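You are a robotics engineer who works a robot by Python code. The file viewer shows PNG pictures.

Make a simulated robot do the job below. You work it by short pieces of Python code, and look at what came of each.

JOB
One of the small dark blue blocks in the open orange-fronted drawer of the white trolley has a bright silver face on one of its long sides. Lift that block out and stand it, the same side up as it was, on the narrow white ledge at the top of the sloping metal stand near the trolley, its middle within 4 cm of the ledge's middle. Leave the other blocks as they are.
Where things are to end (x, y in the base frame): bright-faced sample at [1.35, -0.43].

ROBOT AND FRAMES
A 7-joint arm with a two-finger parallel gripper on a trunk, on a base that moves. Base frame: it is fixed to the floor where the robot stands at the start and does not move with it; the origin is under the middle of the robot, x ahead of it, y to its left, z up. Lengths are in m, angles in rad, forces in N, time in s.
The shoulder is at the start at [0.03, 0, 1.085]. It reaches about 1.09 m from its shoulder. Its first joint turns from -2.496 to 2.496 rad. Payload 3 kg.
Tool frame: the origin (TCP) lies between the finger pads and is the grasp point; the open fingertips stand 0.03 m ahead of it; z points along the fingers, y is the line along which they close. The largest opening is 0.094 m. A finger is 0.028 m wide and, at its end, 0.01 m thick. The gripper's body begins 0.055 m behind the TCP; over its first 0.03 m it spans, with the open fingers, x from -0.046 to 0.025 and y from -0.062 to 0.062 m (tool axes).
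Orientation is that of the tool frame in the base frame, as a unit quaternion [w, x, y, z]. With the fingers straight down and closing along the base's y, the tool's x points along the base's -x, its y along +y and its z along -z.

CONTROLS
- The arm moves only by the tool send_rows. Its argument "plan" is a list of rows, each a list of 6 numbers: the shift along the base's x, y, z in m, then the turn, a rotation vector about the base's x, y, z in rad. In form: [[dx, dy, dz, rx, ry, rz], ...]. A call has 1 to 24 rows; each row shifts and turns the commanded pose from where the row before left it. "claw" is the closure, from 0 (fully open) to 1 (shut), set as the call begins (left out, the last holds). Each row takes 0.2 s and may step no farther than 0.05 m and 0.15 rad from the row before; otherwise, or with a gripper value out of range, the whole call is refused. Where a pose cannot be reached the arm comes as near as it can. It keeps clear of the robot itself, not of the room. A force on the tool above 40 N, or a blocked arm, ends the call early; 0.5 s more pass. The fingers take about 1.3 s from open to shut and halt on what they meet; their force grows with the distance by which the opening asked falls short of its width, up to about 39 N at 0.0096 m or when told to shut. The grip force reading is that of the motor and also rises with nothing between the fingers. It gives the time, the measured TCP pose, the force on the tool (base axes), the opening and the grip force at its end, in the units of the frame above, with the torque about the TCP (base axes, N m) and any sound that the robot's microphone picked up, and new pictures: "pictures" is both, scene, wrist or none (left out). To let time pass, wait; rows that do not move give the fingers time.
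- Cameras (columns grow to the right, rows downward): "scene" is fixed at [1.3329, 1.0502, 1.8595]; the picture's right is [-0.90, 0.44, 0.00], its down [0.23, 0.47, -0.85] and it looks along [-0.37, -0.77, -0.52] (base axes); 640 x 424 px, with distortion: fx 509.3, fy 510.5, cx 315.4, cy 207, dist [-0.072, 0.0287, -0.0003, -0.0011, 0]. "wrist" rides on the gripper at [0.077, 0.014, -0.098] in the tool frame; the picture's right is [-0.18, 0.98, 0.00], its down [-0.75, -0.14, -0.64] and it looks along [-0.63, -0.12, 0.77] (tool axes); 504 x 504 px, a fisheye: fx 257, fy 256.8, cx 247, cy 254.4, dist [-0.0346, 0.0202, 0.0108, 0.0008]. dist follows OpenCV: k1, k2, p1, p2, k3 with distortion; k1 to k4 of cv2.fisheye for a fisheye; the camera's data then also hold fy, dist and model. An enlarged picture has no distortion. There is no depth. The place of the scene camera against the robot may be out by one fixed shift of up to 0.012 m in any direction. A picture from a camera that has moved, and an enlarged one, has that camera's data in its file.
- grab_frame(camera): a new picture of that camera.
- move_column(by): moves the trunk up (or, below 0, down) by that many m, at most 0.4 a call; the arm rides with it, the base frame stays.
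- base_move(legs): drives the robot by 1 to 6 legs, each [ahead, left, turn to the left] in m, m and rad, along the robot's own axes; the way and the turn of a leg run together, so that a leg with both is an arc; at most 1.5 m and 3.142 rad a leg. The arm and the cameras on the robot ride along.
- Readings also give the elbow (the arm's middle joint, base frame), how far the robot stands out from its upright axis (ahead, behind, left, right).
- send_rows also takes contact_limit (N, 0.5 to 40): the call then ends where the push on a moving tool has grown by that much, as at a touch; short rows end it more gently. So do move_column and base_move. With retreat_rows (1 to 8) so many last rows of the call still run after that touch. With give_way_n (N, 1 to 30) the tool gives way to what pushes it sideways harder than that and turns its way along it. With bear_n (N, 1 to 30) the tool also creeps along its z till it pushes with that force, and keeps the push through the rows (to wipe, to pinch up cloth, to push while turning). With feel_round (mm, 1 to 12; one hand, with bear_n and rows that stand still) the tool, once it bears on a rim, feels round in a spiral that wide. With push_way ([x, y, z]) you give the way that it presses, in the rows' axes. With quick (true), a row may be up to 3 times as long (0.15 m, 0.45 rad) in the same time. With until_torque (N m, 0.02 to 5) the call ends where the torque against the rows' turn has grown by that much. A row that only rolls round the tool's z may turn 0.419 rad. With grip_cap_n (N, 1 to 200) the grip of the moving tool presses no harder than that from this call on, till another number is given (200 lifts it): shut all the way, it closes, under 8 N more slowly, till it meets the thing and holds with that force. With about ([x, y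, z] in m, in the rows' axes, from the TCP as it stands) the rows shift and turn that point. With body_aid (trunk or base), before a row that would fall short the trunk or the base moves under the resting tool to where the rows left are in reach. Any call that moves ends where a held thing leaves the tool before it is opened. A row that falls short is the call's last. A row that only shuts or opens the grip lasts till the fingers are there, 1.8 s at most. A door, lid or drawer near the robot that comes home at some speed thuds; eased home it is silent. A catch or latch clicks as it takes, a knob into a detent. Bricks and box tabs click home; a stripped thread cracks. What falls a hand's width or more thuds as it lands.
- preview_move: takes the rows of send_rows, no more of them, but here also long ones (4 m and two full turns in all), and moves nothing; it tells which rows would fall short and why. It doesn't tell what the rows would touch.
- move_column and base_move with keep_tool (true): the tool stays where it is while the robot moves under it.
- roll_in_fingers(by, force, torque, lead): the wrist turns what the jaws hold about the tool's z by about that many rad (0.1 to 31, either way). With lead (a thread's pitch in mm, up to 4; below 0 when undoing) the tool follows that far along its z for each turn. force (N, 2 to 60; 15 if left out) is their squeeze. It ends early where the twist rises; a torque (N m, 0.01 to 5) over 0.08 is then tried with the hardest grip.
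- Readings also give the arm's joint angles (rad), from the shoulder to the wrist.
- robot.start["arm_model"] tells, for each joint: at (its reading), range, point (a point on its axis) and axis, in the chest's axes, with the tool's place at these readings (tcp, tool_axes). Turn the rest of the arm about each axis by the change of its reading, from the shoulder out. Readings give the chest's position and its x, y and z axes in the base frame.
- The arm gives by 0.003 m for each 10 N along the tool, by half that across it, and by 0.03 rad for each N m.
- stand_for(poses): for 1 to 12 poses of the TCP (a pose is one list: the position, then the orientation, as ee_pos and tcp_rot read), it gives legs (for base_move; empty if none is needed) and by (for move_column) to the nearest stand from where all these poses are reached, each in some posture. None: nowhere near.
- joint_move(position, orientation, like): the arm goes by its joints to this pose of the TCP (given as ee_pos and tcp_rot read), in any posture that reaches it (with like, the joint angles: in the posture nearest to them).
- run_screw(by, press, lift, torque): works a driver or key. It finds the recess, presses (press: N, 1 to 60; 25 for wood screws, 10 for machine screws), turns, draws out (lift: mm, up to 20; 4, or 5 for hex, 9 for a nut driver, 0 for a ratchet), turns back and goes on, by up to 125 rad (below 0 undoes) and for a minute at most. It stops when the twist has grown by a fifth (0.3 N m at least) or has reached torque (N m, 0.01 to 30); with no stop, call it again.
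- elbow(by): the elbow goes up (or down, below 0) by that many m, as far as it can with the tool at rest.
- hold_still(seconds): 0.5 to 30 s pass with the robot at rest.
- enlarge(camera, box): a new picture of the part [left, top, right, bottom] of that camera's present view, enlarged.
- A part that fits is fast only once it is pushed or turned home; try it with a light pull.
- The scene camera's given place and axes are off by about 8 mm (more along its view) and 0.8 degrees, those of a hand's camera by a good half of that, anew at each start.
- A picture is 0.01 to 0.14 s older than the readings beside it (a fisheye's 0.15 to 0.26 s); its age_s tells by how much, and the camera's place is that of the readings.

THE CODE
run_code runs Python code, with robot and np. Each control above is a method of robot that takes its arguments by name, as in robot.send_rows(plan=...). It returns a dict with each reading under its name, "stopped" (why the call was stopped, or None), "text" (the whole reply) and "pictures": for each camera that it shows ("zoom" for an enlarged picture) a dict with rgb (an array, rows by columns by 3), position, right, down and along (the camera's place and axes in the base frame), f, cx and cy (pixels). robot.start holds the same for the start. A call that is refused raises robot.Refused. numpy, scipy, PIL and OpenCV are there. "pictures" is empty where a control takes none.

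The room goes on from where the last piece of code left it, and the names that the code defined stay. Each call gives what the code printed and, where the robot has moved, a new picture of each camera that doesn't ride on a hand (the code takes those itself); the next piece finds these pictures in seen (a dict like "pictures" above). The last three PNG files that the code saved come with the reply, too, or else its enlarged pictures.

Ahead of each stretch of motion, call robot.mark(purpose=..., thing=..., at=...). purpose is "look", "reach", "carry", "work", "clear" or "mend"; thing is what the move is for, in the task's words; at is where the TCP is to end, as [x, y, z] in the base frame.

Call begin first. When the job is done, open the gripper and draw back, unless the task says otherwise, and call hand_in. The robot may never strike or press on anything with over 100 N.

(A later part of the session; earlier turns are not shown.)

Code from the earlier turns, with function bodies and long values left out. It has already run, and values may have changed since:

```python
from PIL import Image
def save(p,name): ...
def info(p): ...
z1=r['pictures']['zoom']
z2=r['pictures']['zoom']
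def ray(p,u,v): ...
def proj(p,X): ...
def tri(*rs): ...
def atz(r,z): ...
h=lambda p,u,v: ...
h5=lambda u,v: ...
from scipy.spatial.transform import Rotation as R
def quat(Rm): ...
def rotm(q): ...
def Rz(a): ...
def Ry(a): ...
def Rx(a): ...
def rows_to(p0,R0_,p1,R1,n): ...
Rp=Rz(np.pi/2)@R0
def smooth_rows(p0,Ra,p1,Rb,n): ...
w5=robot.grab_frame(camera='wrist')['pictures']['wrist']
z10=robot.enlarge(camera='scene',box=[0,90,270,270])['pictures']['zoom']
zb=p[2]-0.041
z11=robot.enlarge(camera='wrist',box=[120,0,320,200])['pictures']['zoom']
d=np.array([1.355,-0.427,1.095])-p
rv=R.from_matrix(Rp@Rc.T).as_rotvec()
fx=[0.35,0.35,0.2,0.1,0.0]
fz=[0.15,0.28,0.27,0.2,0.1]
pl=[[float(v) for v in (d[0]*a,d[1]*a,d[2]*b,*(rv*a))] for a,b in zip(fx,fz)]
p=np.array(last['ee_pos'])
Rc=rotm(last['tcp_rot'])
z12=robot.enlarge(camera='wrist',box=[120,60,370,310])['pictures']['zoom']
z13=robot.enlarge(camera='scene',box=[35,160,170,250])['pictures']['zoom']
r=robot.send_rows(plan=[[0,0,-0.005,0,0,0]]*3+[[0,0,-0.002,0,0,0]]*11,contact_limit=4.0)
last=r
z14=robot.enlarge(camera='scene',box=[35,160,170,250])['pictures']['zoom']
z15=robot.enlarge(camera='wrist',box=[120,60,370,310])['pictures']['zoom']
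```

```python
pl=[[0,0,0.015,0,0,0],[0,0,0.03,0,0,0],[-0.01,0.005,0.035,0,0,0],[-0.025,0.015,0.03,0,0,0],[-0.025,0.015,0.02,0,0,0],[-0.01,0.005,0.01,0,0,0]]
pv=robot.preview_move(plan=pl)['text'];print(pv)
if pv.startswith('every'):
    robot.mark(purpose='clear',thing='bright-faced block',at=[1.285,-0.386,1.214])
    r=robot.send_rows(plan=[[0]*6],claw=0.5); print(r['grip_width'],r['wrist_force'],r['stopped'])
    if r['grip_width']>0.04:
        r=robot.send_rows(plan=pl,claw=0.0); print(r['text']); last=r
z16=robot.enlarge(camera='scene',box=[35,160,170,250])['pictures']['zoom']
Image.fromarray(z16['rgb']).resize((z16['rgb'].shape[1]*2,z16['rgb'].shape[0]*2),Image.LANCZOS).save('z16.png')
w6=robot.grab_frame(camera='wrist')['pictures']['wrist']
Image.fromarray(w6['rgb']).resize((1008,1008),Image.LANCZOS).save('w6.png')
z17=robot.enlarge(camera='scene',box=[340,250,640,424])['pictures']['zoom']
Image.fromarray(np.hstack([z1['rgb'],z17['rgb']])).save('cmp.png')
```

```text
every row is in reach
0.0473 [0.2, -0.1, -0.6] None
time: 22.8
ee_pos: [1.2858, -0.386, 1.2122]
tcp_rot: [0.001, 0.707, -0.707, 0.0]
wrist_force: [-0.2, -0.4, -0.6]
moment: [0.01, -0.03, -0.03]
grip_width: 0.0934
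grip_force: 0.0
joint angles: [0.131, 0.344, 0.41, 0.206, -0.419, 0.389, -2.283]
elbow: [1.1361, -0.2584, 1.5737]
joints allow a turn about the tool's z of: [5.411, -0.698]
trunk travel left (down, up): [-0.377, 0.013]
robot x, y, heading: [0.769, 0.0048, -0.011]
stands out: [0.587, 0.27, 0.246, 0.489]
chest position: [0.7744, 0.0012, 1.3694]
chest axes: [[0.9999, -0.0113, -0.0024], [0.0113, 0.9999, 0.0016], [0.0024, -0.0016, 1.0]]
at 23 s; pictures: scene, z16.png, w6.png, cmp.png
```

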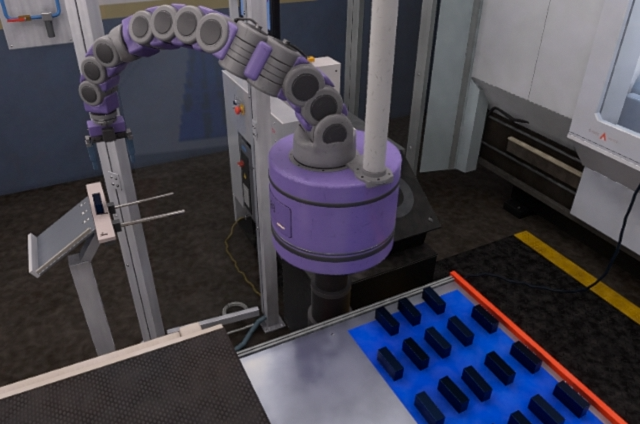

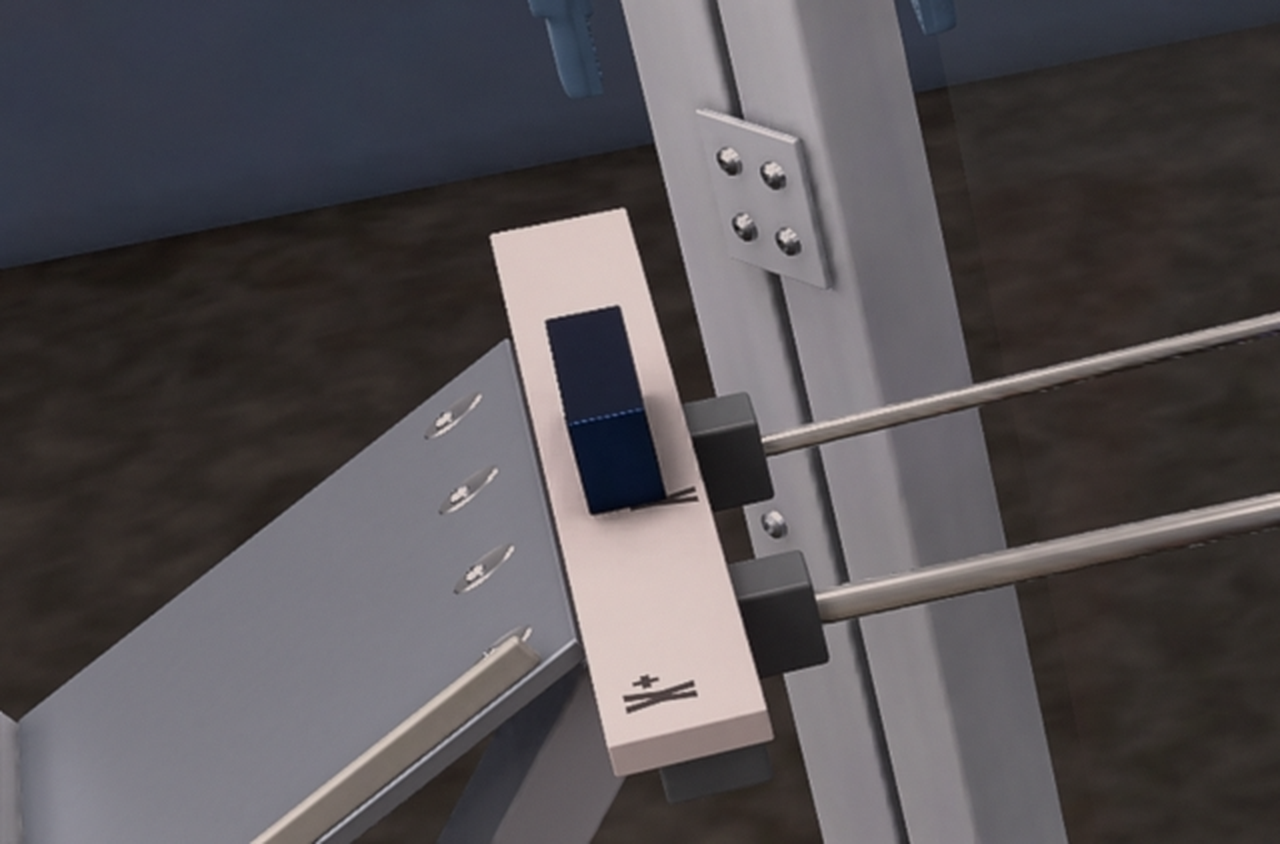

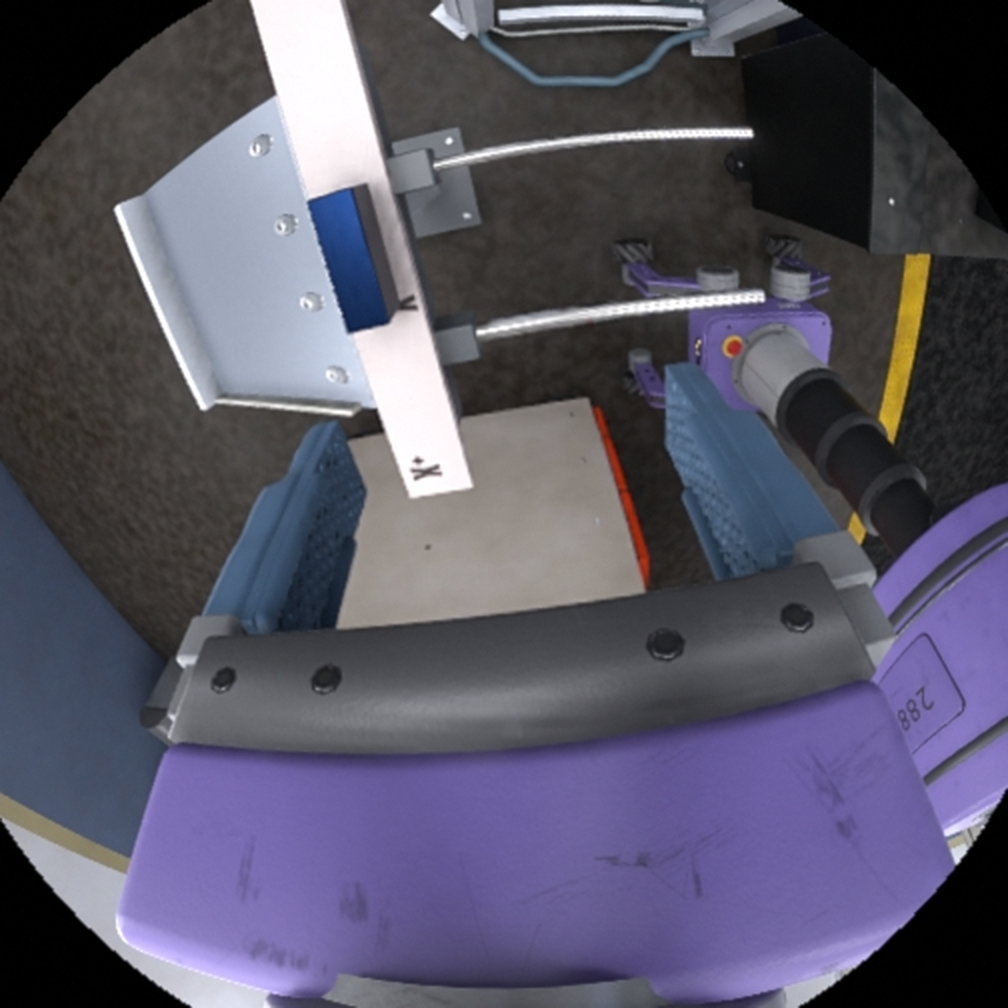

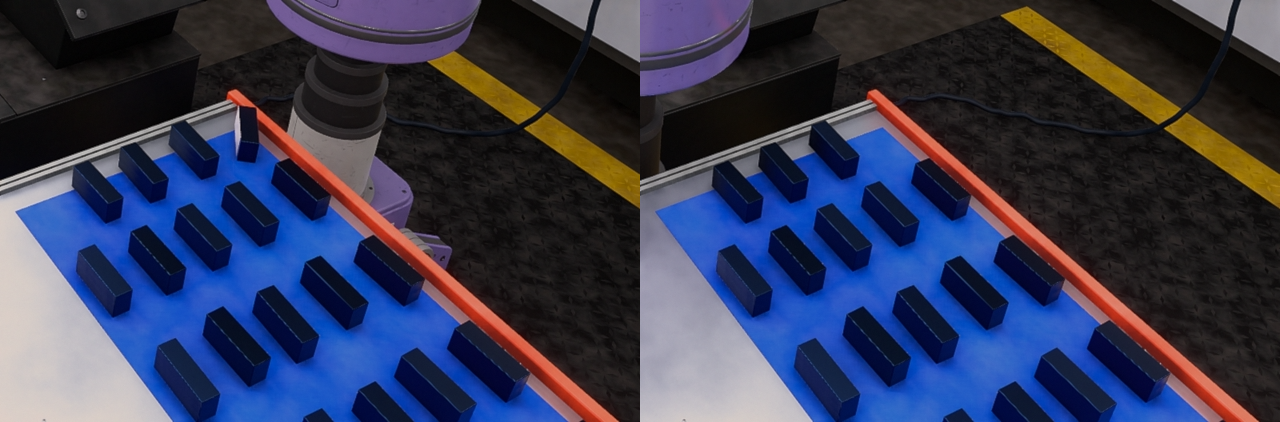

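```python
Q=np.array([atz(h(z16,*q),1.045) for q in [(491,235),(625,208),(767,711),(609,745)]])
B=np.array([atz(h(z16,*q),1.045) for q in [(590,515),(665,500)]]).mean(0)-[0,0.0365,0]
print('scene: ledge',Q.mean(0),'block',B,'off',np.linalg.norm(B-Q.mean(0)))
Bt=np.array([atz(h(w6,*q),1.068) for q in [(308,202),(352,188),(389,323),(350,333)]]).mean(0);print('wrist block',Bt,'near end',atz(h(w6,441,493),1.033))
```

```text
scene: ledge [ 1.3567 -0.4272  1.045 ] block [ 1.3575 -0.4262  1.045 ] off 0.001205981127261668
wrist block [ 1.3477 -0.4276  1.068 ] near end [ 1.3468 -0.256   1.033 ]
at 23 s; pictures: none, as the robot has not moved
```

Request:
hand_in()

```text
Handed in.
```

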